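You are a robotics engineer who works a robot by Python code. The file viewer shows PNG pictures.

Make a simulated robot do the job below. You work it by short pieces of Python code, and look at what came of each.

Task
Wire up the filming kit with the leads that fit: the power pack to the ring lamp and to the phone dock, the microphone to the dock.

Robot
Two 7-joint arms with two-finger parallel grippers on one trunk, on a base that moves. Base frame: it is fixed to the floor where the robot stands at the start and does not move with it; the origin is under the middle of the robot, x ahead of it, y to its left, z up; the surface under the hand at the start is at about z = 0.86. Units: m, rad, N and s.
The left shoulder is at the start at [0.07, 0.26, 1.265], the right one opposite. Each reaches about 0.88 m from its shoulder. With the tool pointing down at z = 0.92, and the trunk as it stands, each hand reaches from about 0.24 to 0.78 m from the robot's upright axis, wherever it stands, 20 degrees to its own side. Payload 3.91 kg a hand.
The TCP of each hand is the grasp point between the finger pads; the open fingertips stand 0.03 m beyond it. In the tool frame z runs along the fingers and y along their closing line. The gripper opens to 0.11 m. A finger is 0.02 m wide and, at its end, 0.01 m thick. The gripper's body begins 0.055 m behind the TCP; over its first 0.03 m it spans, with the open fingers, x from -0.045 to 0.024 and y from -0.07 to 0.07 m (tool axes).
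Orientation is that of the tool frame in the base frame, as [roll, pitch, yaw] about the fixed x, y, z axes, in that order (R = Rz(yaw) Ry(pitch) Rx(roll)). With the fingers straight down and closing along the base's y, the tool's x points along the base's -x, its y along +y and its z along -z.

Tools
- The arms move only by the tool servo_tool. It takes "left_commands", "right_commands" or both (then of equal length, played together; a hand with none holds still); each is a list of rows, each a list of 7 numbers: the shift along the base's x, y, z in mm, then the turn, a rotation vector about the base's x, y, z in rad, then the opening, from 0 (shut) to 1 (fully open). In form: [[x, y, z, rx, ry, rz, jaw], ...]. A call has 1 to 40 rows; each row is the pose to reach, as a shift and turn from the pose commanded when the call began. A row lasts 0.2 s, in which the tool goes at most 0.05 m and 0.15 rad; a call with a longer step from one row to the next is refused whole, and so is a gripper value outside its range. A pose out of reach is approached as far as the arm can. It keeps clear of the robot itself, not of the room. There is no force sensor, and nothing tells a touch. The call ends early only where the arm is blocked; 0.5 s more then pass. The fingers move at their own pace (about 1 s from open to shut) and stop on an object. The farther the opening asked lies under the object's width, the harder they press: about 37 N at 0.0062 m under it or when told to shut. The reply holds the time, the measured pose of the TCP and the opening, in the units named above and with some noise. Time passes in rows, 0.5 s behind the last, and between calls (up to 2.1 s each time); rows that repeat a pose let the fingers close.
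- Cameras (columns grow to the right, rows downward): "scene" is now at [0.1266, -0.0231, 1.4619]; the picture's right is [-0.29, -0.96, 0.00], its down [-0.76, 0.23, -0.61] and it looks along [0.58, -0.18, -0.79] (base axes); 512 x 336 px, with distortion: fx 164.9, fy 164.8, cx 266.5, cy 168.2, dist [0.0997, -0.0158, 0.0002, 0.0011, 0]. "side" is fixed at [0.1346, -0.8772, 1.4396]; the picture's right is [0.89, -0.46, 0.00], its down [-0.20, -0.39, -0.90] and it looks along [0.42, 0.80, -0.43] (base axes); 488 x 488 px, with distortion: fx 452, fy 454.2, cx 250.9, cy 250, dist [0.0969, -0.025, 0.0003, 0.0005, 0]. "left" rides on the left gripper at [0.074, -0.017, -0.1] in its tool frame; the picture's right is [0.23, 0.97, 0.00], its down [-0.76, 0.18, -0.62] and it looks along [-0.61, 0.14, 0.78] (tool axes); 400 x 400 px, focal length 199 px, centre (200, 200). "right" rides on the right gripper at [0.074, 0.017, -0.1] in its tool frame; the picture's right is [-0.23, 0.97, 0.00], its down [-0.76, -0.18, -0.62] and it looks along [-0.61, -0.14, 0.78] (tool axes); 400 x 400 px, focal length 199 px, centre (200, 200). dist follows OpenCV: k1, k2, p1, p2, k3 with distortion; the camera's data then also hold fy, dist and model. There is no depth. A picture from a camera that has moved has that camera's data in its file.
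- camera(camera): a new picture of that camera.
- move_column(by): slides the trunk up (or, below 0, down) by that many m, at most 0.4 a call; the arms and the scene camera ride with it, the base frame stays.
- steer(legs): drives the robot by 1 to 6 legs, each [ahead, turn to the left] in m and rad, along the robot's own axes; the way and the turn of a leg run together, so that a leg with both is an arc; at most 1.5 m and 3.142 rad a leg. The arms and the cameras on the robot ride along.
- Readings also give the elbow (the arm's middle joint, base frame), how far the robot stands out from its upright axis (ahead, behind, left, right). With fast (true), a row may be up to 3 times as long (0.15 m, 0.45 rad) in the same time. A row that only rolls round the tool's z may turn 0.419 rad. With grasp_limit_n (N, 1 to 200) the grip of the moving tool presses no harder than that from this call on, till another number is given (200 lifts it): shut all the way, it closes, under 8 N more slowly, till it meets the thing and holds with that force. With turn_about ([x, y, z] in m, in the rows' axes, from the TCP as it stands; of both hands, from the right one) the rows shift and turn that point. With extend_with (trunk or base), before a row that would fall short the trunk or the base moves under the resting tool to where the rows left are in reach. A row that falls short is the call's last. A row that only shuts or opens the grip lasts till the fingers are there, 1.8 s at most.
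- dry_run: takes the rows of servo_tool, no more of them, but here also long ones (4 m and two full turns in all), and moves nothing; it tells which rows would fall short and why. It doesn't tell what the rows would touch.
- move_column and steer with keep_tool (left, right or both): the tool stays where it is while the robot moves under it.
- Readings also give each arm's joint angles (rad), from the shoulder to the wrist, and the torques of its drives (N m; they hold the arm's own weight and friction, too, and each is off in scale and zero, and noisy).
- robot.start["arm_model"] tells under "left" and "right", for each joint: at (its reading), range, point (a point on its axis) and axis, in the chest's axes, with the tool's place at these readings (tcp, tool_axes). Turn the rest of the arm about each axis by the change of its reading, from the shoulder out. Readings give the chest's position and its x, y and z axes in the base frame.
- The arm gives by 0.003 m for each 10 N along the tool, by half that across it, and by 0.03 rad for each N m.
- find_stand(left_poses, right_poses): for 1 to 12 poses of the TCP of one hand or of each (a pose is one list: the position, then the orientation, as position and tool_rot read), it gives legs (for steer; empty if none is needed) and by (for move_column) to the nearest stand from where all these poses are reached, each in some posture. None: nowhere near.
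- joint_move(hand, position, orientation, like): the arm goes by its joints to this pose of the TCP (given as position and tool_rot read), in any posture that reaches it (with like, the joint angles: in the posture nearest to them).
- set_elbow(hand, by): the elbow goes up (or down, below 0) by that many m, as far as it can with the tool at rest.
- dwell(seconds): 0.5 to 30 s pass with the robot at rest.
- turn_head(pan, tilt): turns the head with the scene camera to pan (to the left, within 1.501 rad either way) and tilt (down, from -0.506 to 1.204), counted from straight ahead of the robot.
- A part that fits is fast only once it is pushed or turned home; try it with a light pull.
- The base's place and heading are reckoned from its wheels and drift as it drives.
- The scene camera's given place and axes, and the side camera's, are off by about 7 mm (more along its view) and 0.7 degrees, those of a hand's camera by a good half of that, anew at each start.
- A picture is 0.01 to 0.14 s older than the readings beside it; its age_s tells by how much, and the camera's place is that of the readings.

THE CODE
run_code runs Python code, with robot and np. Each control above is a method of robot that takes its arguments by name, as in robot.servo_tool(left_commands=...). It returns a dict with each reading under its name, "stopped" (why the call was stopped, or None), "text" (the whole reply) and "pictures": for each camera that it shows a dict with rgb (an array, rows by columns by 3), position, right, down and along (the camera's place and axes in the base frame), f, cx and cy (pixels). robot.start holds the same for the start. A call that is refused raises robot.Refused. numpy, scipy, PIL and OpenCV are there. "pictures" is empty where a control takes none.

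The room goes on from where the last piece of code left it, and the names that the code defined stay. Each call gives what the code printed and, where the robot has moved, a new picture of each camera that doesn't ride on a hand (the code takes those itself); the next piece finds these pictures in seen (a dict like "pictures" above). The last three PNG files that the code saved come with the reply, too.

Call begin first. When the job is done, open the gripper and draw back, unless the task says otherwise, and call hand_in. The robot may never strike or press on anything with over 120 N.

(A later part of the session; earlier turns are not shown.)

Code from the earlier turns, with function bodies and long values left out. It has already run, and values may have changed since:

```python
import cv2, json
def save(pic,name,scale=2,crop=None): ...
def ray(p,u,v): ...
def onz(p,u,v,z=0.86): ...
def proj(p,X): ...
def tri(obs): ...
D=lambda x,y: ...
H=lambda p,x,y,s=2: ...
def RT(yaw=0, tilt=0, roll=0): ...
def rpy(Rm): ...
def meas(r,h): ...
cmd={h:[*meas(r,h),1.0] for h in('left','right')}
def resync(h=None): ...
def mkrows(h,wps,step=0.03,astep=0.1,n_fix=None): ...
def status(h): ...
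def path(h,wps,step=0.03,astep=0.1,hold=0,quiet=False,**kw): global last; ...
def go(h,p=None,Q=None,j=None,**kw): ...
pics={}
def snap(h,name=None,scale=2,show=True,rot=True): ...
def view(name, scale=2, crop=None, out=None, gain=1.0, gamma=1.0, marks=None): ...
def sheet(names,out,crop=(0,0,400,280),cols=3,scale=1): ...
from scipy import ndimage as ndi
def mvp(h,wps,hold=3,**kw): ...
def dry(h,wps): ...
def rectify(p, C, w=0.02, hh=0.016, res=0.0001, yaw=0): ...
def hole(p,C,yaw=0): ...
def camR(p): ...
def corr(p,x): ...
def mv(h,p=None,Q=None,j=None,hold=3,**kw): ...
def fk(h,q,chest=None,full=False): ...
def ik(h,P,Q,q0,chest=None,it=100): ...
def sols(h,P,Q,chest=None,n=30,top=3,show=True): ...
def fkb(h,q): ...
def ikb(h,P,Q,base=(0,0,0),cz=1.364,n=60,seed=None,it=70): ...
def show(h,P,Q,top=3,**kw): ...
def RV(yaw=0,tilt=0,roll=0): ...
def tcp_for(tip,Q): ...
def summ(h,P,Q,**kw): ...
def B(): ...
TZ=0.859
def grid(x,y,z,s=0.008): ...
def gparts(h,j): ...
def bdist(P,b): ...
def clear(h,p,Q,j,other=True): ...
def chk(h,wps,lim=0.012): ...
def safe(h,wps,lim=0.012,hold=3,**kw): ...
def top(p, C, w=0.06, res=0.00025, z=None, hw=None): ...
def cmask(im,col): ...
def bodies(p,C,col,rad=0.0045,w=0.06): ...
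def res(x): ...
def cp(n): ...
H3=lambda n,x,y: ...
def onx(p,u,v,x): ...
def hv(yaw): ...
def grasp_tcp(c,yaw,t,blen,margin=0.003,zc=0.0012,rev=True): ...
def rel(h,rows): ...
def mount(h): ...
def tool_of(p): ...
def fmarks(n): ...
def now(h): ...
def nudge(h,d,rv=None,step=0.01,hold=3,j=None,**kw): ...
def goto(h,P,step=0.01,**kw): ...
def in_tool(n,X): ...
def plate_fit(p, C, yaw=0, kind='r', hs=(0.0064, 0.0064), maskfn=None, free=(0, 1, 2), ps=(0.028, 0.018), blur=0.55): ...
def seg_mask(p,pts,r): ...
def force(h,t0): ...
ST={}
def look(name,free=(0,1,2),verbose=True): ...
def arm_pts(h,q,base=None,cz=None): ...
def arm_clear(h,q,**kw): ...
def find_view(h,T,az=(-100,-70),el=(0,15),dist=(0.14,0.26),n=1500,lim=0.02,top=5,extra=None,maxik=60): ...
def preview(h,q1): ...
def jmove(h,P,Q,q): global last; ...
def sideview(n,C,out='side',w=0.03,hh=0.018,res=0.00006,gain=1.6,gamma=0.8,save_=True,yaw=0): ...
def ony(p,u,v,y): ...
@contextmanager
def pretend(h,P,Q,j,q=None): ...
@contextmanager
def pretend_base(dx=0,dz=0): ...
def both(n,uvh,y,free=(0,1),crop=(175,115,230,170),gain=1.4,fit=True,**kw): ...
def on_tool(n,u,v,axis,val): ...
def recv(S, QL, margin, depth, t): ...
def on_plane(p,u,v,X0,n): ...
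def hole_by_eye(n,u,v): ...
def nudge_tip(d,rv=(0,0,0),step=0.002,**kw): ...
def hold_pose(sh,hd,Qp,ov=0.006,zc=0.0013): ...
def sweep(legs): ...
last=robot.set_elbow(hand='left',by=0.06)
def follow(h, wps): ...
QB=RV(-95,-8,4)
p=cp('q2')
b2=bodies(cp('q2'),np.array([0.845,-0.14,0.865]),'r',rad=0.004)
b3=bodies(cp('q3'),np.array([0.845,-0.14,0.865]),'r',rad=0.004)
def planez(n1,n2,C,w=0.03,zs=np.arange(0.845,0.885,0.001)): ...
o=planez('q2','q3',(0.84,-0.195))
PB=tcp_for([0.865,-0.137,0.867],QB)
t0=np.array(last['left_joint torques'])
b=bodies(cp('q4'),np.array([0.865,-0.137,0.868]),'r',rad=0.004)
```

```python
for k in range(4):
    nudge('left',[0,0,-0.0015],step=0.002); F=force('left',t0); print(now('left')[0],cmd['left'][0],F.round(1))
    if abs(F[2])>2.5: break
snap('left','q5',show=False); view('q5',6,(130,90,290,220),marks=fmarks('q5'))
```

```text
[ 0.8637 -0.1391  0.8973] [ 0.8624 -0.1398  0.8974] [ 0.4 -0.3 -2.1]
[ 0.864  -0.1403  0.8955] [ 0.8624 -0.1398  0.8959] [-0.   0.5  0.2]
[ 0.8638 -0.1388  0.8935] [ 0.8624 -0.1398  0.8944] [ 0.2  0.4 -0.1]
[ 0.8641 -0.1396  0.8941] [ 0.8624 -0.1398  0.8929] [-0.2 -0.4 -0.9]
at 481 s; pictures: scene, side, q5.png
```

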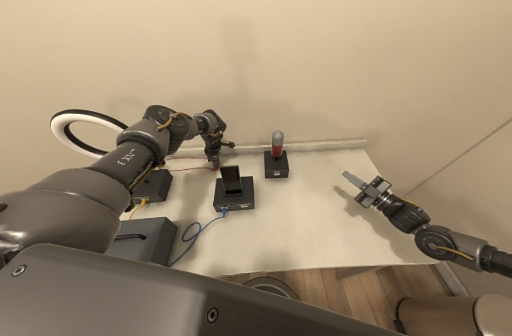

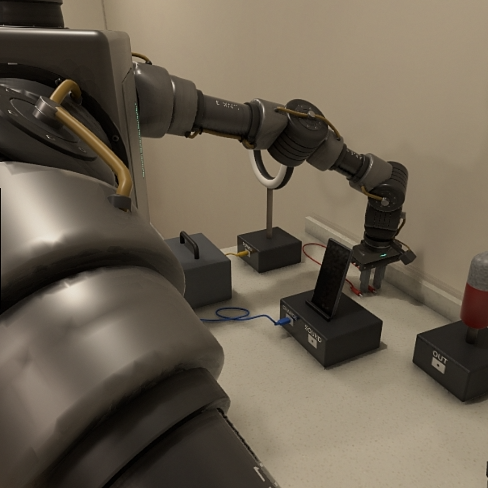

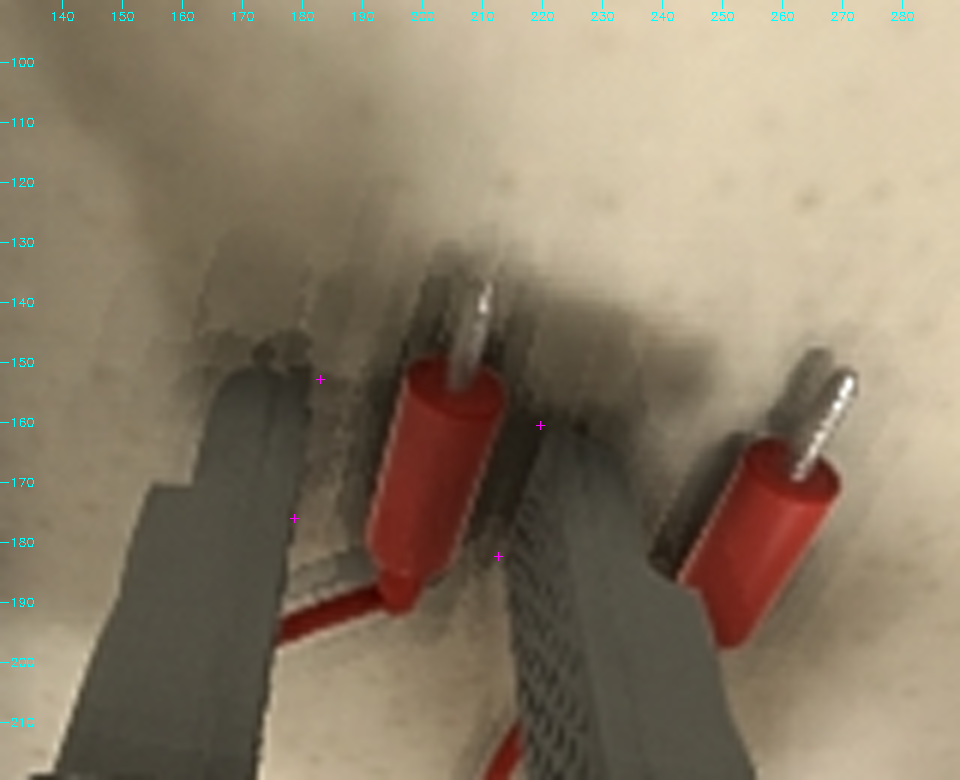

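```python
go('left',None,None,0.0,hold=2,quiet=True); print(last['left_finger_gap'],force('left',t0).round(1))
nudge('left',[0,0,0.015],step=0.005); print(last['left_finger_gap'])
snap('left','q6',show=False); view('q6',6,(130,90,290,220),marks=fmarks('q6'))
Pn=cmd['left'][0]+[0.004,-0.165,0]
chk('left',[(Pn,None),(Pn-[0,0,0.015],None)]); follow('left',[(Pn,None)]); dry('left',[(Pn,None),(Pn-[0,0,0.015],None)])
print(clear('left',Pn-[0,0,0.015],QB,0.25)[:6])
```

```text
0.0102 [ 0.2  0.3 -0.4]
0.0102
clear mm: [(2.2, 'fing/table'), (20.0, 'body/wall'), (20.3, 'cam/mic')]
q [ 1.3  -0.11 -2.85  0.27 -0.73  0.84 -1.93] margin -0.29 elbow [ 0.598 -0.256  1.23 ] worst 0.013 mic
dry: left hand would fall short: row 4, 5 (row 4: joint 3 at its end (1 is at the shoulder); short by 0.031 m and 0.0 rad; another posture of the arm reaches the last pose; with extend_with the robot looks for a place from which the rows are in reach)
[(np.float64(0.001219859835796755), 'fing', 'table'), (np.float64(0.020020881534101642), 'body', 'wall'), (np.float64(0.020258073647101082), 'cam', 'mic'), (np.float64(0.027015552234394842), 'fing', 'rail'), (np.float64(0.027188147293416565), 'back', 'wall'), (np.float64(0.039349528116102706), 'cam', 'micb')]
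at 484 s; pictures: scene, side, q6.png
```

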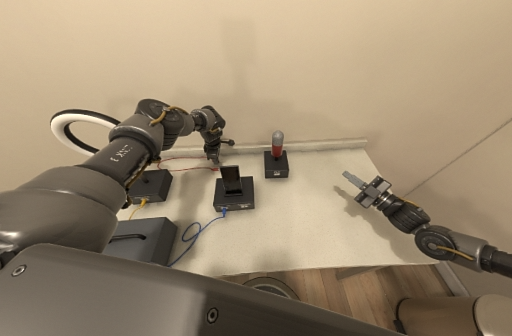

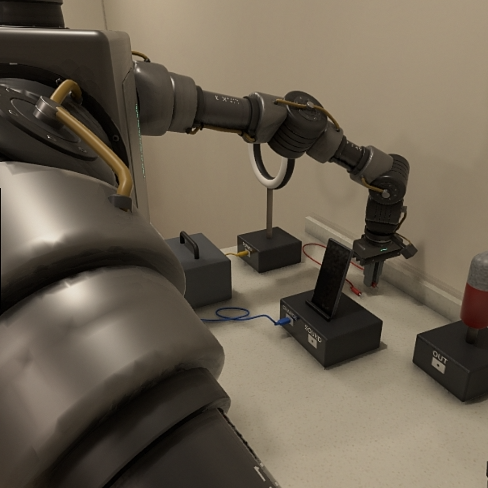

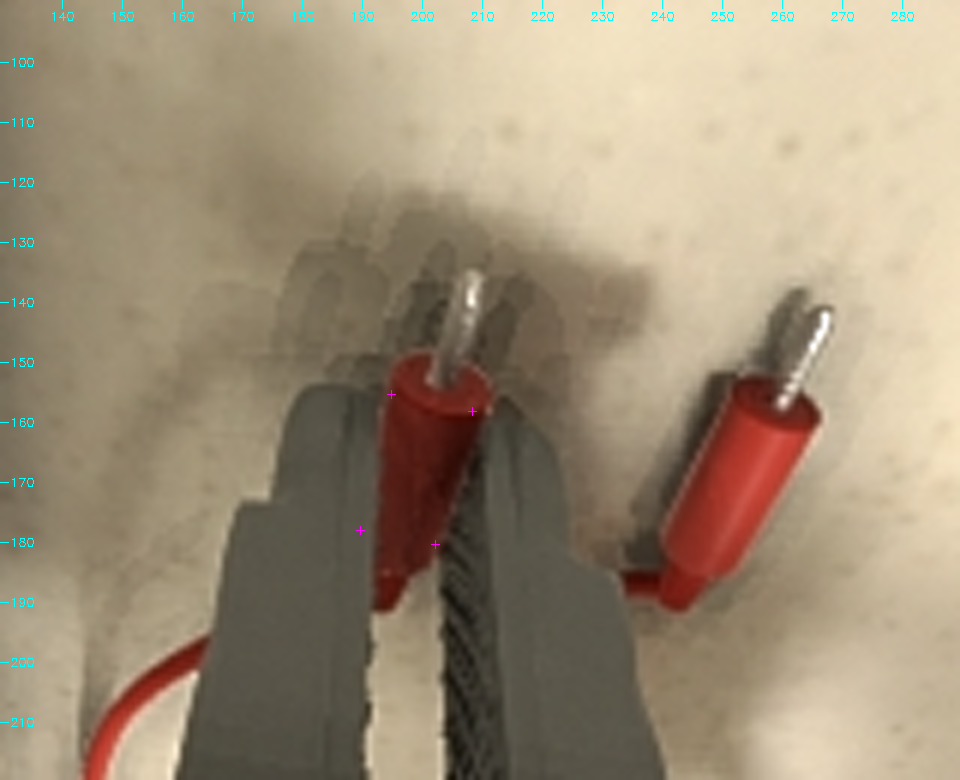

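```python
for c,yaw,t,r in [((0.862,-0.275),-85,0,6),((0.862,-0.275),-85,3,8),((0.865,-0.28),-90,3,8),((0.86,-0.27),-80,2,6)]:
    Q=RV(yaw,t,r); P=tcp_for([*c,0.866],Q); print(c,yaw,t,r,[(round(a,3),b,c_) for a,b,c_ in clear('left',P,Q,0.25)[1:4]]); follow('left',[(P+[0,0,0.012],Q),(P,Q)]); dry('left',[(P+[0,0,0.012],Q),(P,Q)])
for c,yaw,t in [((0.862,-0.275),-85,30),((0.815,-0.29),-85,35),((0.81,-0.28),-80,35),((0.82,-0.27),-85,35)]:
    P,Q=grasp_tcp([*c,0.865],yaw,t,0.026); print(c,yaw,t,[(round(a,3),b,c_) for a,b,c_ in clear('left',P,Q,0.25)[1:4]]); follow('left',[(P+[0,0,0.012],Q),(P,Q)])
```

```text
(0.862, -0.275) -85 0 6 [(np.float64(0.03), 'body', 'wall'), (np.float64(0.035), 'fing', 'rail'), (np.float64(0.038), 'back', 'wall')]
q [ 1.34  0.14 -2.13  0.53 -0.98  0.28 -2.18] margin 0.43 elbow [ 0.63  -0.186  1.255] worst 0.046 wall
dry: every row is in reach
(0.862, -0.275) -85 3 8 [(np.float64(0.034), 'body', 'wall'), (np.float64(0.037), 'fing', 'rail'), (np.float64(0.043), 'back', 'wall')]
q [ 1.36  0.24 -2.06  0.72 -0.92  0.16 -2.14] margin 0.51 elbow [ 0.639 -0.15   1.263] worst 0.047 wall
dry: every row is in reach
(0.865, -0.28) -90 3 8 [(np.float64(0.032), 'body', 'wall'), (np.float64(0.034), 'fing', 'rail'), (np.float64(0.041), 'back', 'wall')]
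q [ 1.36  0.22 -2.09  0.68 -0.9   0.2  -2.22] margin 0.48 elbow [ 0.638 -0.158  1.263] worst 0.046 wall
dry: every row is in reach
(0.86, -0.27) -80 2 6 [(np.float64(0.032), 'body', 'wall'), (np.float64(0.037), 'fing', 'rail'), (np.float64(0.038), 'back', 'wall')]
q [ 1.35  0.2  -2.06  0.62 -0.97  0.21 -2.1 ] margin 0.49 elbow [ 0.636 -0.164  1.259] worst 0.046 wall
dry: every row is in reach
(0.862, -0.275) -85 30 [(np.float64(0.025), 'body', 'wall'), (np.float64(0.026), 'body', 'rail'), (np.float64(0.031), 'back', 'wall')]
q [ 1.25  0.44 -1.88  0.68 -0.67  0.52 -2.3 ] margin 0.65 elbow [ 0.632 -0.076  1.235] worst 0.039 ring
(0.815, -0.29) -85 35 [(np.float64(0.017), 'body', 'dock'), (np.float64(0.022), 'back', 'dock'), (np.float64(0.051), 'body', 'table')]
q [ 1.2   0.6  -1.79  1.05 -0.57  0.33 -2.21] margin 0.77 elbow [ 0.621 -0.015  1.232] worst 0.003 ring
(0.81, -0.28) -80 35 [(np.float64(0.005), 'body', 'dock'), (np.float64(0.01), 'back', 'dock'), (np.float64(0.044), 'body', 'phone')]
q [ 1.19  0.66 -1.77  1.16 -0.54  0.23 -2.13] margin 0.79 elbow [0.614 0.007 1.232] worst -0.007 ring
(0.82, -0.27) -85 35 [(np.float64(0.022), 'body', 'dock'), (np.float64(0.027), 'back', 'dock'), (np.float64(0.047), 'body', 'rail')]
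q [ 1.2   0.62 -1.8   1.03 -0.57  0.37 -2.24] margin 0.76 elbow [ 0.619 -0.006  1.234] worst -0.005 ring
at 484 s; pictures: scene, side
```

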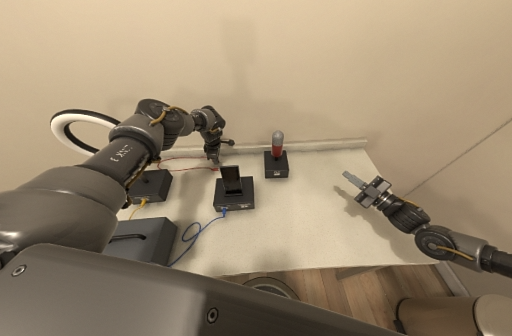

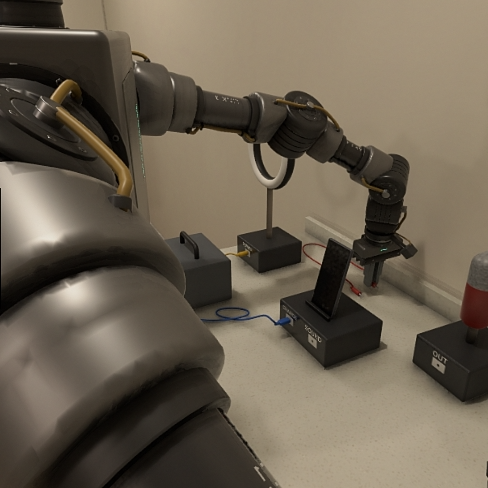

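```python
Qs=RV(-50,-3,0); Ps=tcp_for([0.60,-0.50,0.866],Qs)
wps=[([0.85,-0.17,1.03],QB),([0.82,-0.24,1.15],RV(-85,-3,6)),([0.765,-0.35,1.15],RV(-70,0,6)),([0.68,-0.43,1.14],RV(-55,0,4)),([0.61,-0.49,1.06],Qs),(Ps+[0,0,0.03],Qs)]
chk('left',wps); follow('left',wps); dry('left',wps)
P,Q=grasp_tcp([0.60,-0.50,0.865],-50,37,0.026); follow('left',wps+[(P,Q)]); print(clear('left',P,Q,0.2)[:4]); dry('left',wps+[(P,Q)])
```

```text
clear mm: [(25.8, 'body/wall'), (33.0, 'back/wall'), (34.6, 'fing/table')]
q [ 1.38 -0.15 -1.92  1.14 -1.25 -0.01 -0.83] margin 0.22 elbow [ 0.593 -0.294  1.277] worst 0.046 wall
dry: every row is in reach
q [ 1.24  0.16 -2.08  1.72 -0.49 -0.87 -0.96] margin 0.49 elbow [ 0.62  -0.176  1.22 ] worst 0.033 phone
[(np.float64(0.0011999999999999789), 'fing', 'table'), (np.float64(0.04324539607284191), 'back', 'dock'), (np.float64(0.04626862168928978), 'body', 'dock'), (np.float64(0.04802049254369822), 'body', 'table')]
dry: every row is in reach
at 484 s; pictures: scene, side
```

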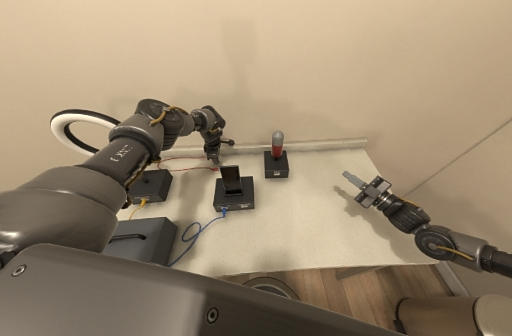

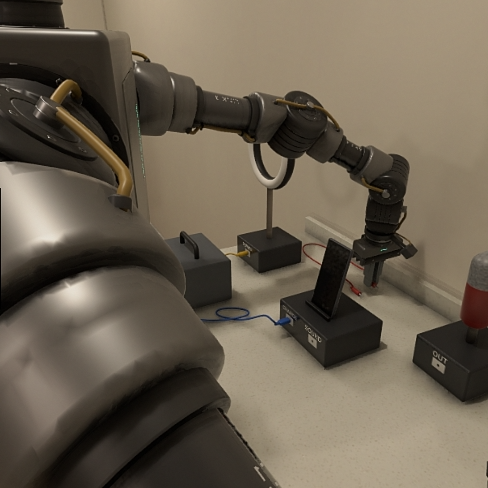

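```python
safe('left',wps[:3],step=0.015); print(arm_clear('left',last['left_joint angles']))
snap('left','q7')
```

```text
clear mm: [(25.8, 'body/wall'), (33.0, 'back/wall'), (34.6, 'fing/table')]
dry: every row is in reach
left p=[ 0.7671 -0.3506  1.1494] err_mm=[ 2.1 -0.6 -0.6] rot_err=[0.    0.002 0.001] gap=0.0102 q=[1.909, 0.227, -2.059, 1.375, -1.257, 0.3, -1.368] elbow=[0.6297, -0.1544, 1.4675]
(np.float64(0.14179671598792903), 'wall')
at 490 s; pictures: scene, side, q7.png
```

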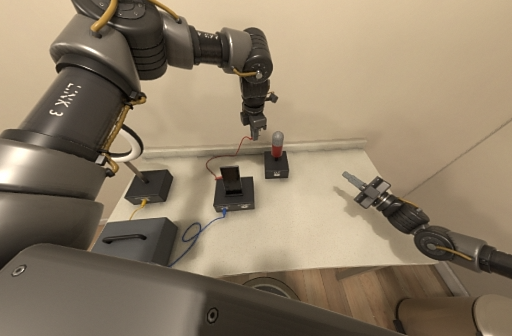

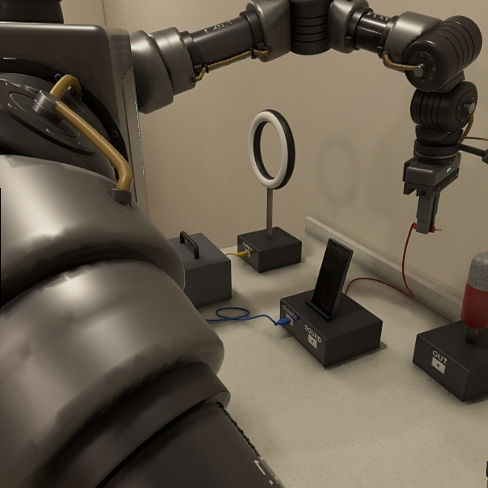

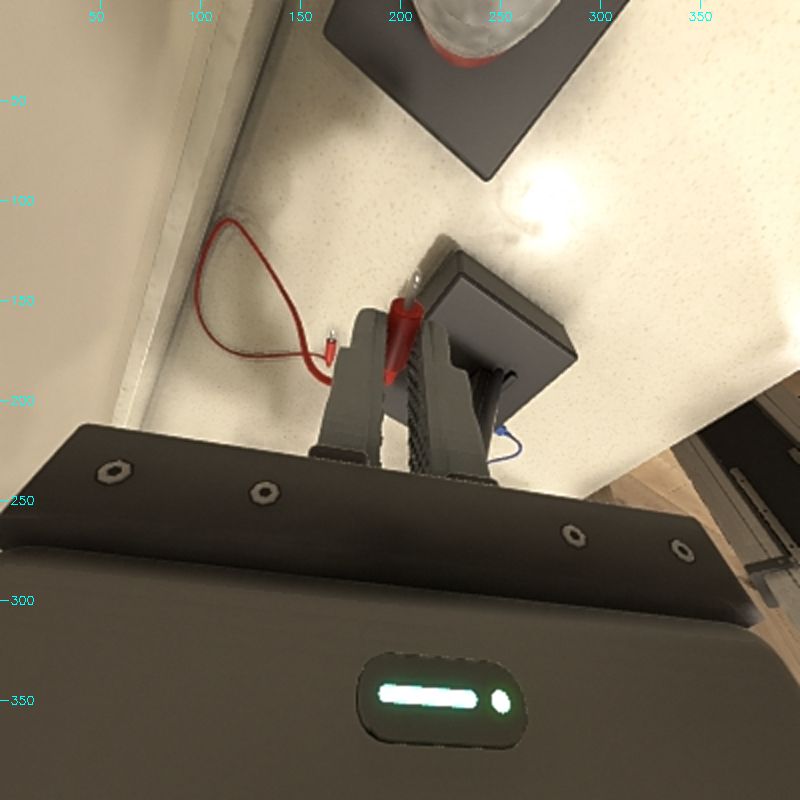

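```python
print('A',onz(cp('q7'),165,176,0.865))
Qs=RV(-30,-4,0); Ps=tcp_for([0.625,-0.47,0.866],Qs)
wps=[([0.70,-0.41,1.145],RV(-55,0,4)),([0.635,-0.45,1.12],RV(-45,0,0)),([0.615,-0.47,1.03],RV(-40,-2,0))]
follow('left',wps); safe('left',wps,step=0.015); print(arm_clear('left',last['left_joint angles']))
snap('left','q8')
print(clear('left',Ps,Qs,0.2)[:4])
```

```text
A [ 0.7684 -0.1563  0.865 ]
q [ 1.63 -0.02 -1.91  1.46 -1.25  0.13 -0.48] margin 0.21 elbow [ 0.623 -0.252  1.37 ] worst 0.125 mic
clear mm: [(42.9, 'fing/mic'), (52.1, 'cam/mic'), (79.2, 'body/mic')]
dry: every row is in reach
left p=[ 0.617  -0.4696  1.0292] err_mm=[ 2.   0.4 -0.8] rot_err=[-0.002 -0.002 -0.003] gap=0.0102 q=[1.677, -0.037, -2.002, 1.473, -1.162, 0.176, -0.461] elbow=[0.6187, -0.2573, 1.388]
(np.float64(0.12180931746085355), 'mic')
[(np.float64(0.006302435262558803), 'fing', 'table'), (np.float64(0.022871949500605303), 'cam', 'mic'), (np.float64(0.05117885876629369), 'cam', 'micb'), (np.float64(0.057440117856651284), 'body', 'micb')]
at 497 s; pictures: scene, side, q8.png
```

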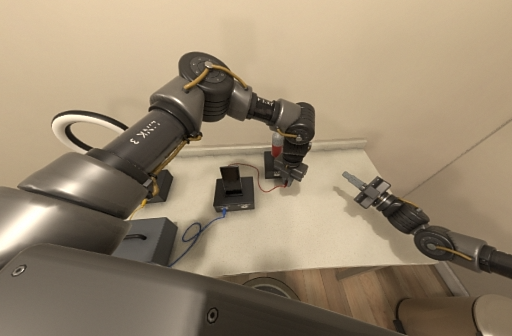

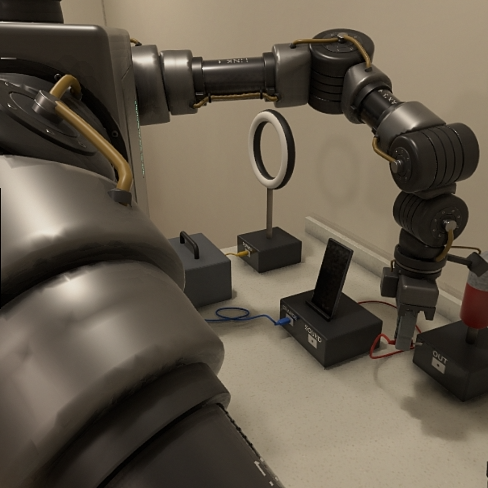

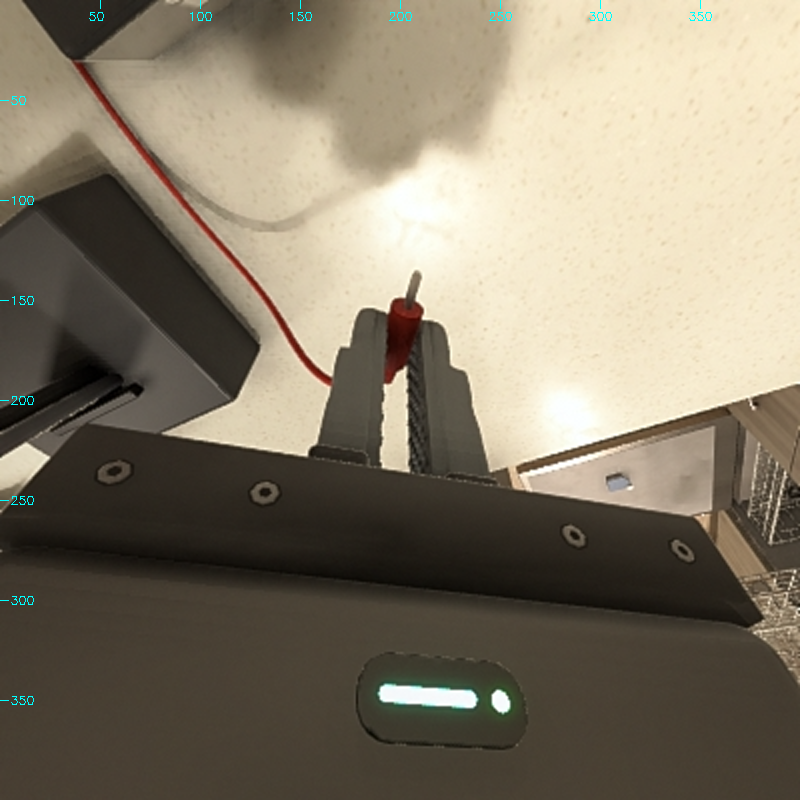

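```python
Qs=RV(-35,-7,0); Ps=tcp_for([0.612,-0.47,0.864],Qs)
print(clear('left',Ps,Qs,0.2)[:4]); follow('left',[(Ps,Qs)])
safe('left',[(Ps+[0,0,0.015],Qs)],step=0.015); print(arm_clear('left',last['left_joint angles']))
goto('left',Ps+[0,0,0.008]); t0=np.array(last['left_joint torques'])
for k in range(4):
    nudge('left',[0,0,-0.002],step=0.002); F=force('left',t0); print(now('left')[0],cmd['left'][0],F.round(1))
    if abs(F[2])>2.5: break
snap('left','q9',show=False); view('q9',3,(0,0,400,280),marks=fmarks('q9'))
```

```text
[(np.float64(0.00378130656594855), 'fing', 'table'), (np.float64(0.04028896187810531), 'cam', 'mic'), (np.float64(0.04305595994154827), 'cam', 'micb'), (np.float64(0.061356329073533104), 'body', 'micb')]
q [ 1.41 -0.16 -2.16  1.09 -1.06  0.2  -0.56] margin 0.24 elbow [ 0.594 -0.293  1.282] worst 0.068 mic
clear mm: [(18.8, 'fing/table'), (40.3, 'cam/mic'), (58.0, 'cam/micb')]
dry: every row is in reach
left p=[ 0.6165 -0.4723  0.9089] err_mm=[ 1.5 -0.2  0.1] rot_err=[-0.001 -0.001  0.003] gap=0.0102 q=[1.442, -0.15, -2.149, 1.126, -1.073, 0.215, -0.548] elbow=[0.5944, -0.2866, 1.2929]
(np.float64(0.06592261840525904), 'mic')
at [ 0.6145 -0.4712  0.9011] err mm [-0.5  0.9 -0.6] tq [22.04, -1.75, 5.48, -0.64, -0.2, 0.03, -0.06]
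[ 0.6152 -0.4703  0.8994] [ 0.615  -0.4708  0.9002] [0.5 0.7 1.2]
[ 0.6146 -0.4712  0.8975] [ 0.615  -0.4708  0.8982] [0.6 0.4 0.8]
[ 0.6144 -0.4721  0.8964] [ 0.615  -0.4708  0.8962] [0.4 0.7 1.6]
[ 0.6141 -0.4718  0.8932] [ 0.615  -0.4708  0.8942] [-0.1  0.3  1.9]
at 504 s; pictures: scene, side, q9.png
```

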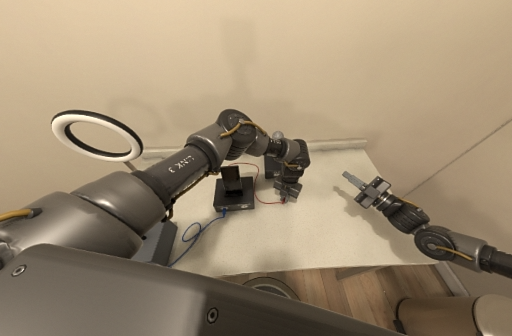

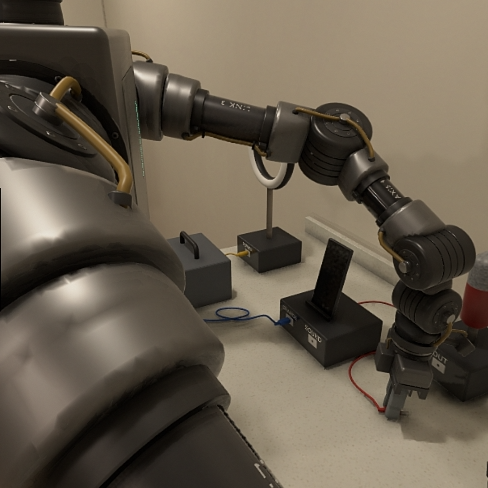

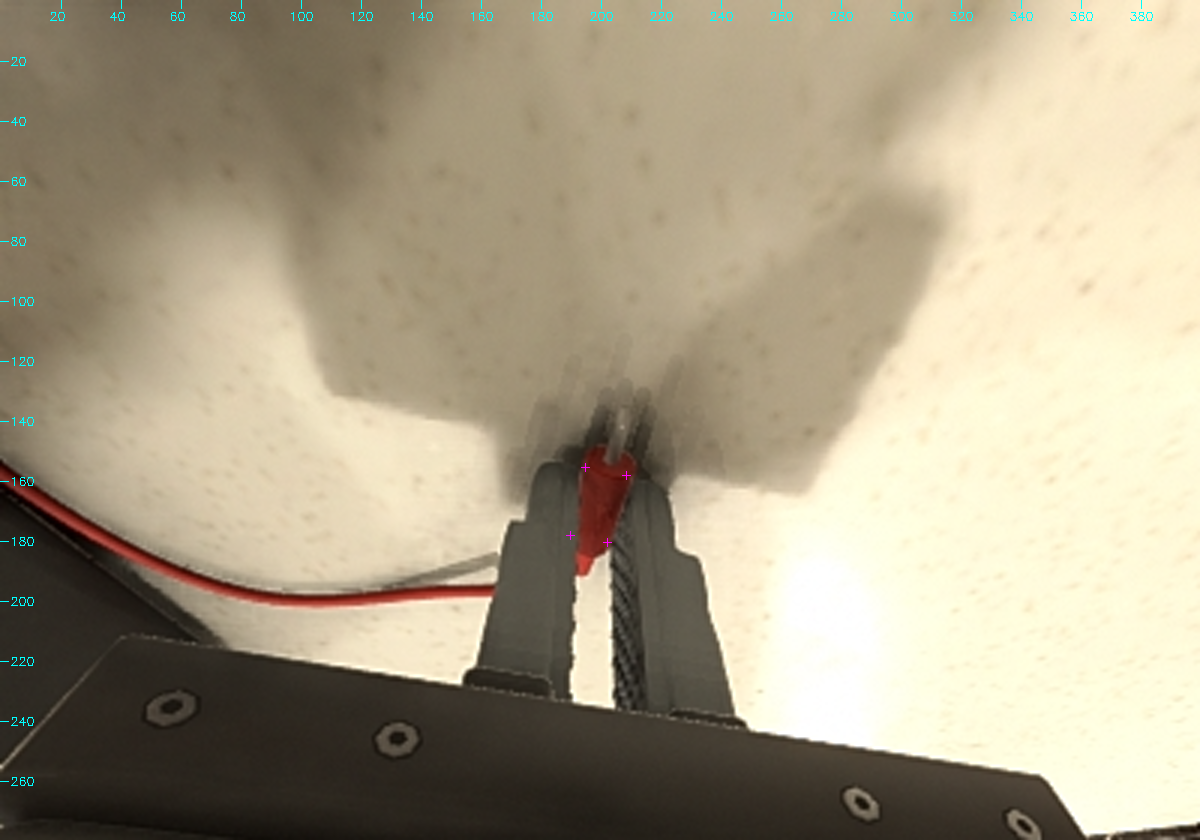

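```python
nudge('left',[0,0,-0.001],step=0.002); print(now('left')[0],force('left',t0).round(1))
go('left',None,None,0.17,hold=3,quiet=True); print(last['left_finger_gap'])
snap('left','q10',show=False); view('q10',6,(130,90,290,220),marks=fmarks('q10'))
P,_=now('left'); b=bodies(cp('q10'),np.array([0.612,-0.47,0.865]),'r',rad=0.004); print(b)
```

```text
[ 0.6142 -0.4726  0.8927] [-0.   0.5  0.4]
0.0185
[{'c': array([ 0.6098, -0.4717,  0.865 ]), 'ang': np.float64(140.59373342565544), 'size': array([11.0648, 29.0913]), 'uv': array([200.3699, 171.2952])}]
at 506 s; pictures: scene, side, q10.png
```

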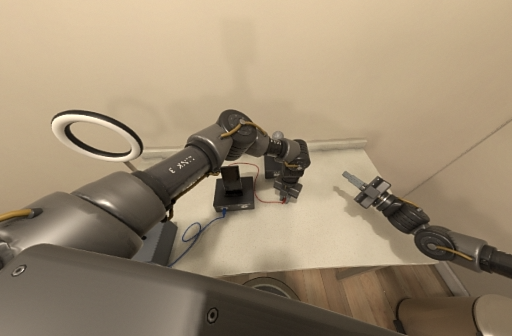

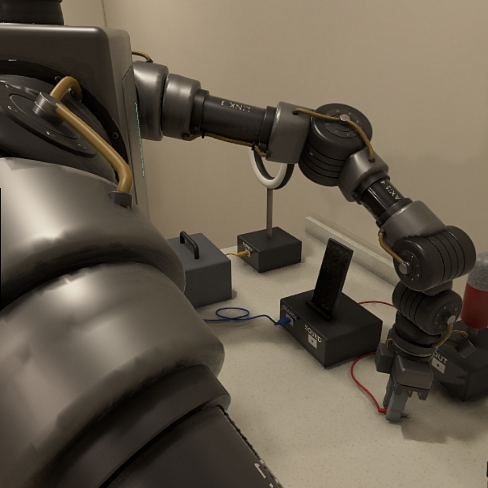

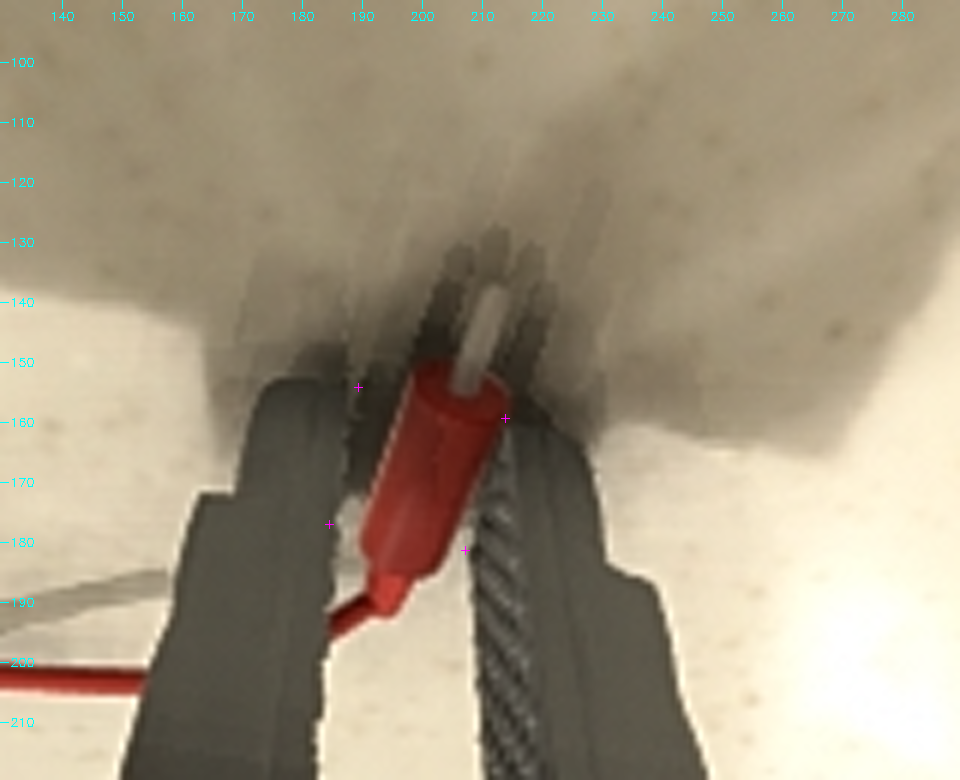

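```python
c=np.array([0.6098,-0.4717,0.865]); yaw=-38
wps=[]
for t in (0,10,20,28,36):
    P,Q=grasp_tcp(c,yaw,t,0.026,zc=0.005); wps.append((P,Q,0.2))
follow('left',wps); safe('left',wps,lim=0.003,step=0.01); print(arm_clear('left',last['left_joint angles']))
snap('left','q11',show=False); view('q11',6,(130,90,290,220),marks=fmarks('q11'))
b=bodies(cp('q11'),c,'r',rad=0.004); print(b)
```

```text
q [ 1.38  0.03 -2.27  1.75 -0.66 -0.9  -0.4 ] margin 0.30 elbow [ 0.622 -0.223  1.266] worst 0.069 phone
clear mm: [(4.0, 'fing/table'), (26.5, 'body/dock'), (29.5, 'back/dock')]
dry: every row is in reach
left p=[ 0.5985 -0.463   0.8935] err_mm=[ 1.1 -1.  -0.6] rot_err=[0.002 0.002 0.002] gap=0.0225 q=[1.354, 0.065, -2.225, 1.737, -0.66, -0.902, -0.461] elbow=[0.6218, -0.2133, 1.2579]
(np.float64(0.06342243443088721), 'phone')
[{'c': array([ 0.6127, -0.4709,  0.865 ]), 'ang': np.float64(140.97493709175956), 'size': array([11.0748, 29.8978]), 'uv': array([195.7261, 169.6285])}]
at 508 s; pictures: scene, side, q11.png
```

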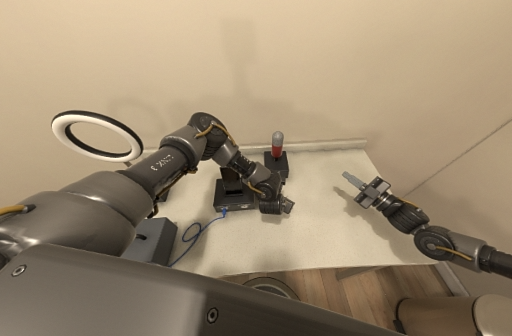

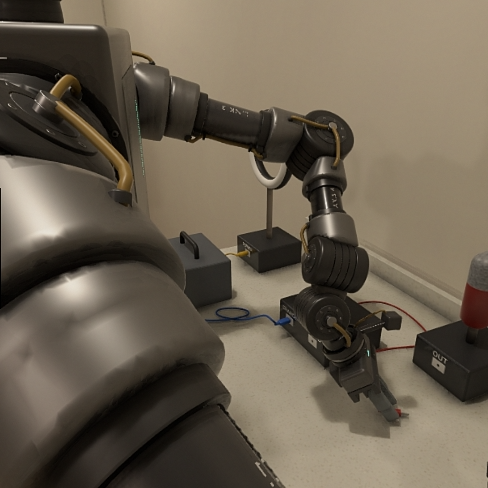

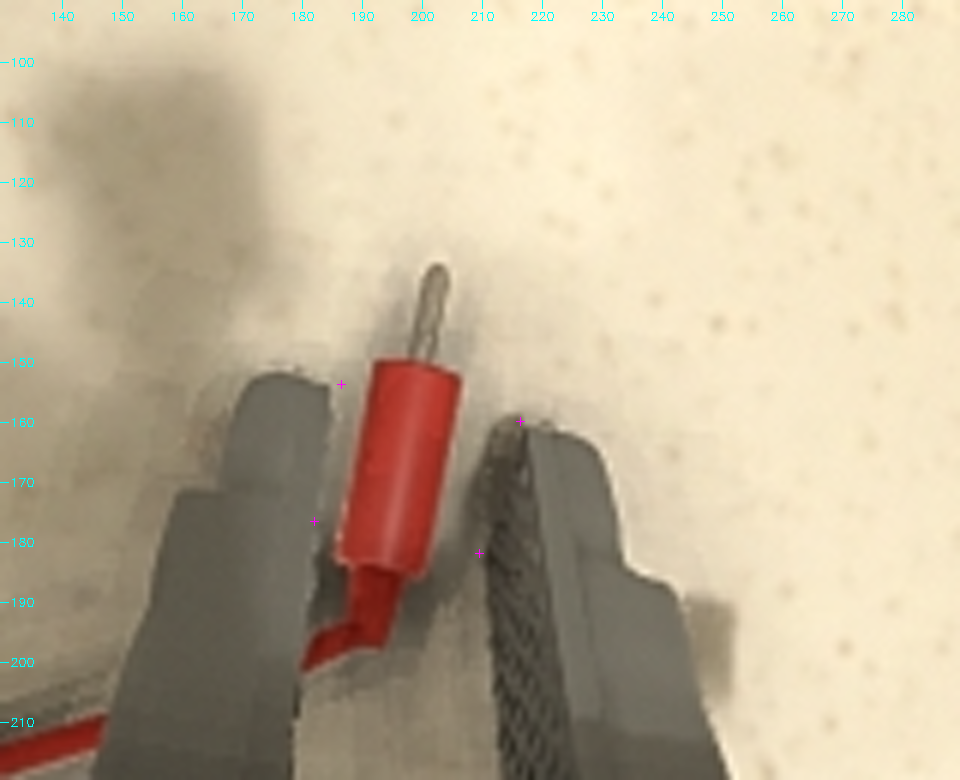

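```python
p=cp('q11'); P,Q=tool_of(pics['q11'])
sh=onz(p,199.2,151,0.865); rr=onz(p,192.7,184.5,0.865); tp=onz(p,202.5,133.5,0.865); ff=P+Q@[0.01,0,0.03]; lo=P+Q@[-0.01,0,0.03]
a=hv(yaw); l=np.array([-a[1],a[0],0]); print('shoulder ahead of finger front',(sh-ff)@a,'lat',(sh-ff)@l,'body',np.linalg.norm(sh-rr),'pin',np.linalg.norm(tp-sh),'low corner z',lo[2])
t0=np.array(last['left_joint torques'])
d=a*((sh-ff)@a-0.0035)+l*((sh-ff)@l)
nudge('left',d,step=0.002)
for k in range(3):
    nudge('left',[0,0,-0.0011],step=0.002); F=force('left',t0); P,Q=now('left'); print((P+Q@[-0.01,0,0.03])[2].round(4),F.round(1))
    if abs(F[2])>3: break
go('left',None,None,0.0,hold=2,quiet=True); print(last['left_finger_gap'],force('left',t0).round(1))
snap('left','q12',show=False)
nudge('left',[0,0,0.04],step=0.008); print(last['left_finger_gap'])
snap('left','q13',show=False); view('q13',8,(150,110,260,210),marks=fmarks('q13'))
```

```text
shoulder ahead of finger front 0.005654291739806089 lat 0.0015232923399088366 body 0.026612753786521073 pin 0.013771726949834296 low corner z 0.86283350868744
0.8612 [-0.   0.6  0.3]
0.86 [-0.6  0.3  0.9]
0.8602 [ 0.1 -0.4 -0.7]
0.0105 [-0.4  0.  -0.6]
0.0105
at 515 s; pictures: scene, side, q13.png
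```

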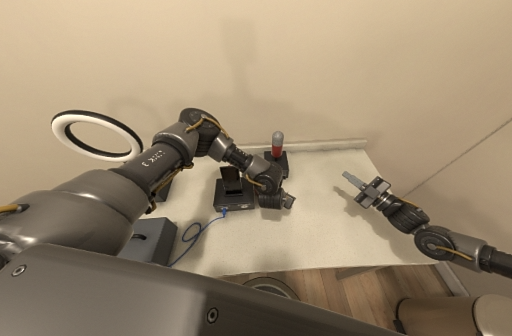

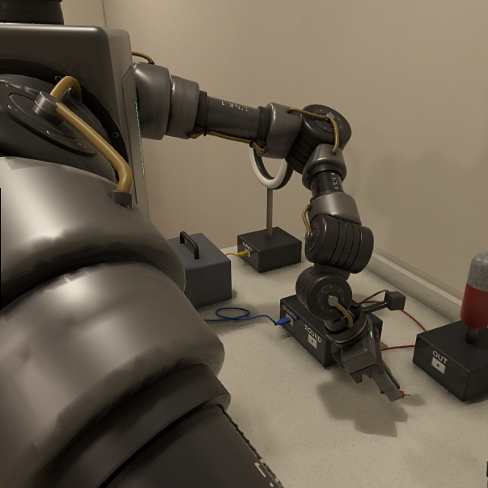

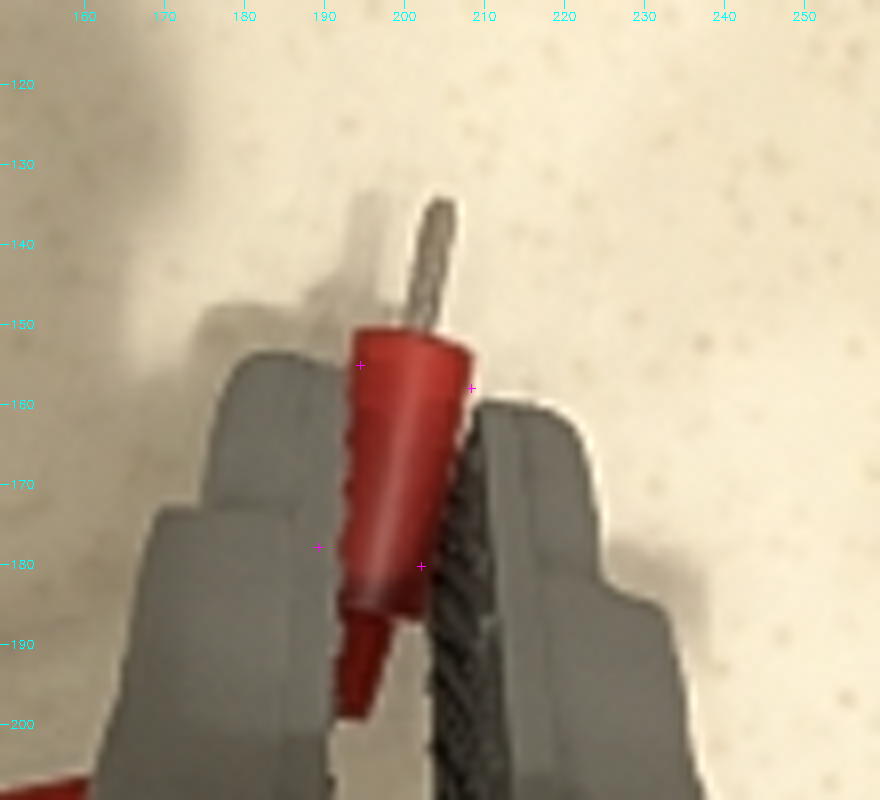

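```python
tipw=onz(cp('q12'),204.9,134.2,0.8645); tip=in_tool('q12',tipw); print(tip, on_tool('q13',204.9,134.2,1,0.0))
ax=RV(0,36).T@np.array([1.,0,0])
ST.update(h='left',tip=tip,ax=ax,r=0.003,len=0.014,C=np.array([0.7425,-0.452,0.899]),yaw=np.radians(-3))
Qm=RV(-3,36); Pm=ST['C']-hv(-3)*0.03-Qm@tip
wps=[(Pm+[-0.035,-0.01,0.01],RV(-15,36)),(Pm,Qm)]
follow('left',wps); safe('left',wps,step=0.012); print(arm_clear('left',last['left_joint angles']))
print(clear('left',Pm+hv(-3)*0.044,Qm,0.25)[:5])
snap('left','u0',show=False); view('u0',3,(0,0,400,280))
```

```text
[0.0208 0.0003 0.0469] [0.0218 0.     0.0441]
q [ 1.29 -0.01 -1.93  1.46 -1.34 -0.86  0.24] margin 0.13 elbow [ 0.608 -0.244  1.243] worst 0.089 phone
clear mm: [(35.6, 'fing/table'), (42.2, 'body/dock'), (43.6, 'fing/micb')]
dry: every row is in reach
left p=[ 0.6687 -0.4487  0.9244] err_mm=[ 0.5 -0.9 -0.3] rot_err=[-0.003 -0.001 -0.003] gap=0.0105 q=[1.3, -0.014, -1.946, 1.456, -1.302, -0.85, 0.216] elbow=[0.6054, -0.2449, 1.2485]
(np.float64(0.10083364840419562), 'phone')
[(np.float64(-0.0010778958098951463), 'fing', 'micb'), (np.float64(0.01573593661693906), 'cam', 'mic'), (np.float64(0.029309807009493635), 'fing', 'mic'), (np.float64(0.035565504755777466), 'fing', 'table'), (np.float64(0.049510710384700576), 'body', 'dock')]
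at 517 s; pictures: scene, side, u0.png
```

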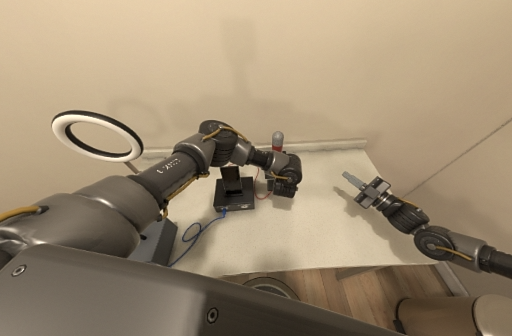

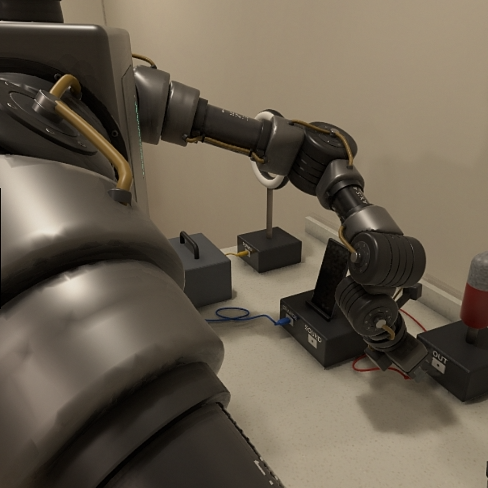

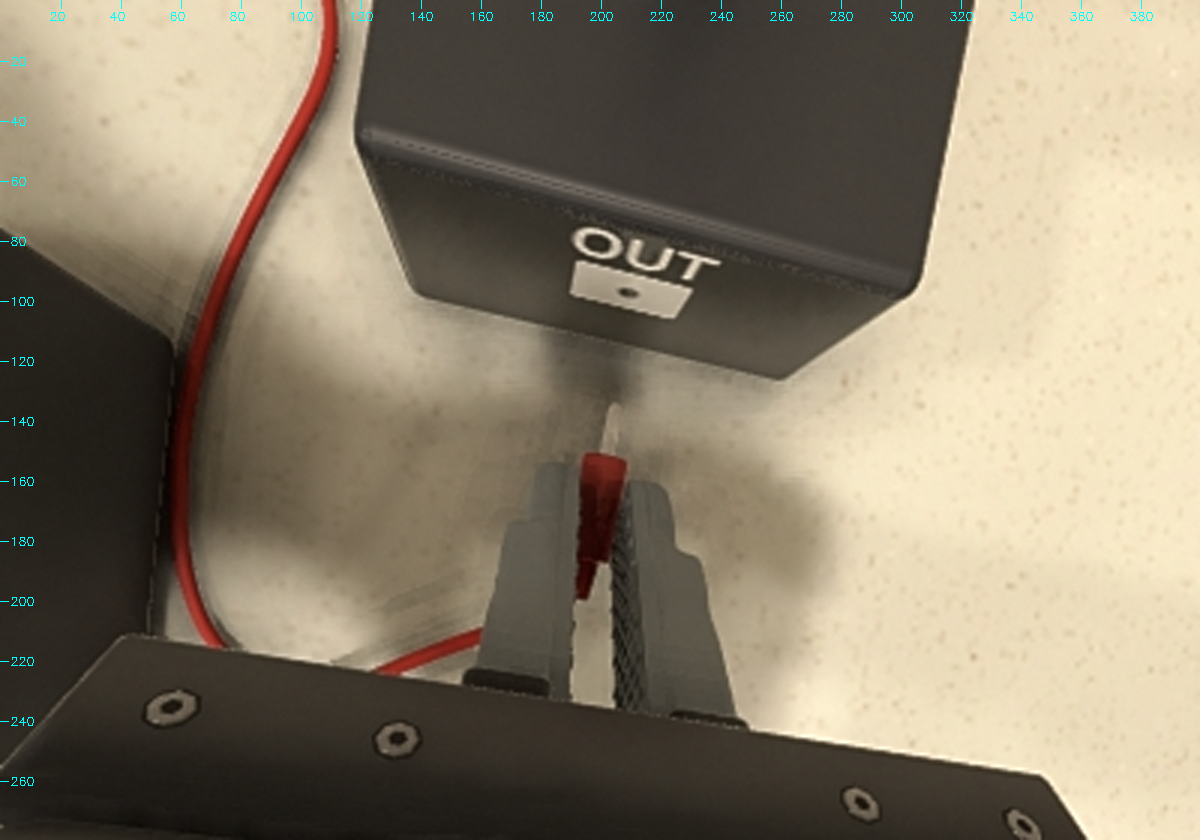

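```python
p=cp('u0')
def edge_yaw(p,z,x0,x1,ys):
    g=cv2.GaussianBlur(p['rgb'].astype(np.float32).mean(2),(0,0),0.6); xs=np.arange(x0,x1,0.0001); pts=[]
    for y in ys:
        uv=proj(p,np.c_[xs,np.full_like(xs,y),np.full_like(xs,z)]); v=ndi.map_coordinates(g,[uv[:,1],uv[:,0]],order=1)
        dv=np.abs(ndi.gaussian_filter1d(v,5,order=1)); pts.append((y,xs[np.argmax(dv)]))
    pts=np.array(pts); k=np.polyfit(pts[:,0],pts[:,1],1); r=pts[:,1]-np.polyval(k,pts[:,0]); ok=np.abs(r)<max(0.0004,2*np.median(np.abs(r))); k=np.polyfit(pts[ok,0],pts[ok,1],1)
    return -np.degrees(np.arctan(k[0])),np.polyval(k,np.mean(ys)),ok.mean()
print(edge_yaw(p,TZ,0.732,0.755,np.linspace(-0.50,-0.40,40)))
print(onz(p,139,98,TZ),onz(p,260,126,TZ),onz(p,118,50,0.922),onz(p,305,97,0.922))
print('hole',onz(p,208.7,97,0.899)); P,Q=tool_of(pics['u0'])
a,b=on_tool('u0',204.7,134.5,2,tip[2]),None
T=np.array([0.738,-0.452,0.899])
with pretend('left',cmd['left'][0]+hv(-3)*0.035,cmd['left'][1],0.1):
    V=find_view('right',T,az=(-112,-100),el=(-1,8),n=3000,lim=0.02)
print(last['right_joint angles'])
```

```text
(np.float64(-1.8666227543780753), np.float64(0.7464349999999986), np.float64(1.0))
[ 0.7459 -0.3915  0.859 ] [ 0.7405 -0.5091  0.859 ] [ 0.7455 -0.3896  0.922 ] [ 0.7411 -0.5126  0.922 ]
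hole [ 0.7397 -0.4497  0.899 ]
102 candidates
0 px/mm 1.55 clear 0.025 [-108.23    7.85    0.2   306.44   49.17] P [ 0.782 -0.576  0.936] z [ 0.51  0.75 -0.42] x [-0.61 -0.03 -0.79] m 0.55 [ 1.1  0.2 -1.4  0.6 -0.5  0.6  1.2] elbow [ 0.42 -0.73  1.17] 0.092 table
1 px/mm 1.47 clear 0.023 [-105.09    6.18    0.2   287.82   55.35] P [ 0.742 -0.554  0.983] z [ 0.57  0.81 -0.13] x [ 0.18 -0.28 -0.94] m 0.78 [ 1.   0.4 -1.6  1.   0.1  0.6  0.7] elbow [ 0.37 -0.8   1.15] 0.084 table
2 px/mm 1.43 clear 0.021 [-110.9     6.69    0.21  282.82   52.3 ] P [ 0.772 -0.58   0.93 ] z [ 0.48  0.79 -0.38] x [-0.67  0.05 -0.74] m 0.47 [ 1.   0.2 -1.5  0.5 -0.4  0.8  1.4] elbow [ 0.42 -0.73  1.17] 0.079 table
3 px/mm 1.40 clear 0.020 [-106.43    7.25    0.18  209.83   74.07] P [ 0.734 -0.519  0.971] z [ 0.29  0.93 -0.24] x [-0.02 -0.24 -0.97] m 0.62 [ 1.1  0.2 -1.7  0.8 -0.2  0.9  0.8] elbow [ 0.42 -0.75  1.18] 0.092 table
4 px/mm 1.38 clear 0.020 [-111.7     6.12    0.22  295.87   53.92] P [ 0.768 -0.597  0.912] z [ 0.45  0.78 -0.44] x [-0.79  0.12 -0.6 ] m 0.41 [ 1.1  0.1 -1.9  0.4 -0.   0.9  2. ] elbow [ 0.43 -0.72  1.17] 0.071 table
[0.906, 0.946, -1.78, 1.724, 0.632, 0.253, 0.38]
at 517 s; pictures: none, as the robot has not moved
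```

```python
Pv,Qv,qv=V[1]
wps=[(Pv+[-0.04,-0.09,0.04],Qv),(Pv,Qv)]
follow('right',wps); safe('right',wps,lim=0.015,step=0.015); print(arm_clear('right',last['right_joint angles']))
snap('right','u1v',show=False); view('u1v',3,(0,0,400,280))
```

```text
q [ 1.02  0.37 -1.74  1.01  0.26  0.59  0.87] margin 0.77 elbow [ 0.382 -0.795  1.164] worst 0.084 table
clear mm: [(21.2, 'cam/table'), (31.2, 'body/otherhand'), (43.6, 'fing/micb')]
dry: every row is in reach
right p=[ 0.7419 -0.5536  0.9837] err_mm=[-0.3  0.1  0.4] rot_err=[-0.001  0.001 -0.001] gap=0.0 q=[1.016, 0.367, -1.717, 1.004, 0.237, 0.588, 0.859] elbow=[0.3808, -0.7948, 1.1654]
(np.float64(0.08485886739474274), 'table')
at 522 s; pictures: scene, side, u1v.png
```

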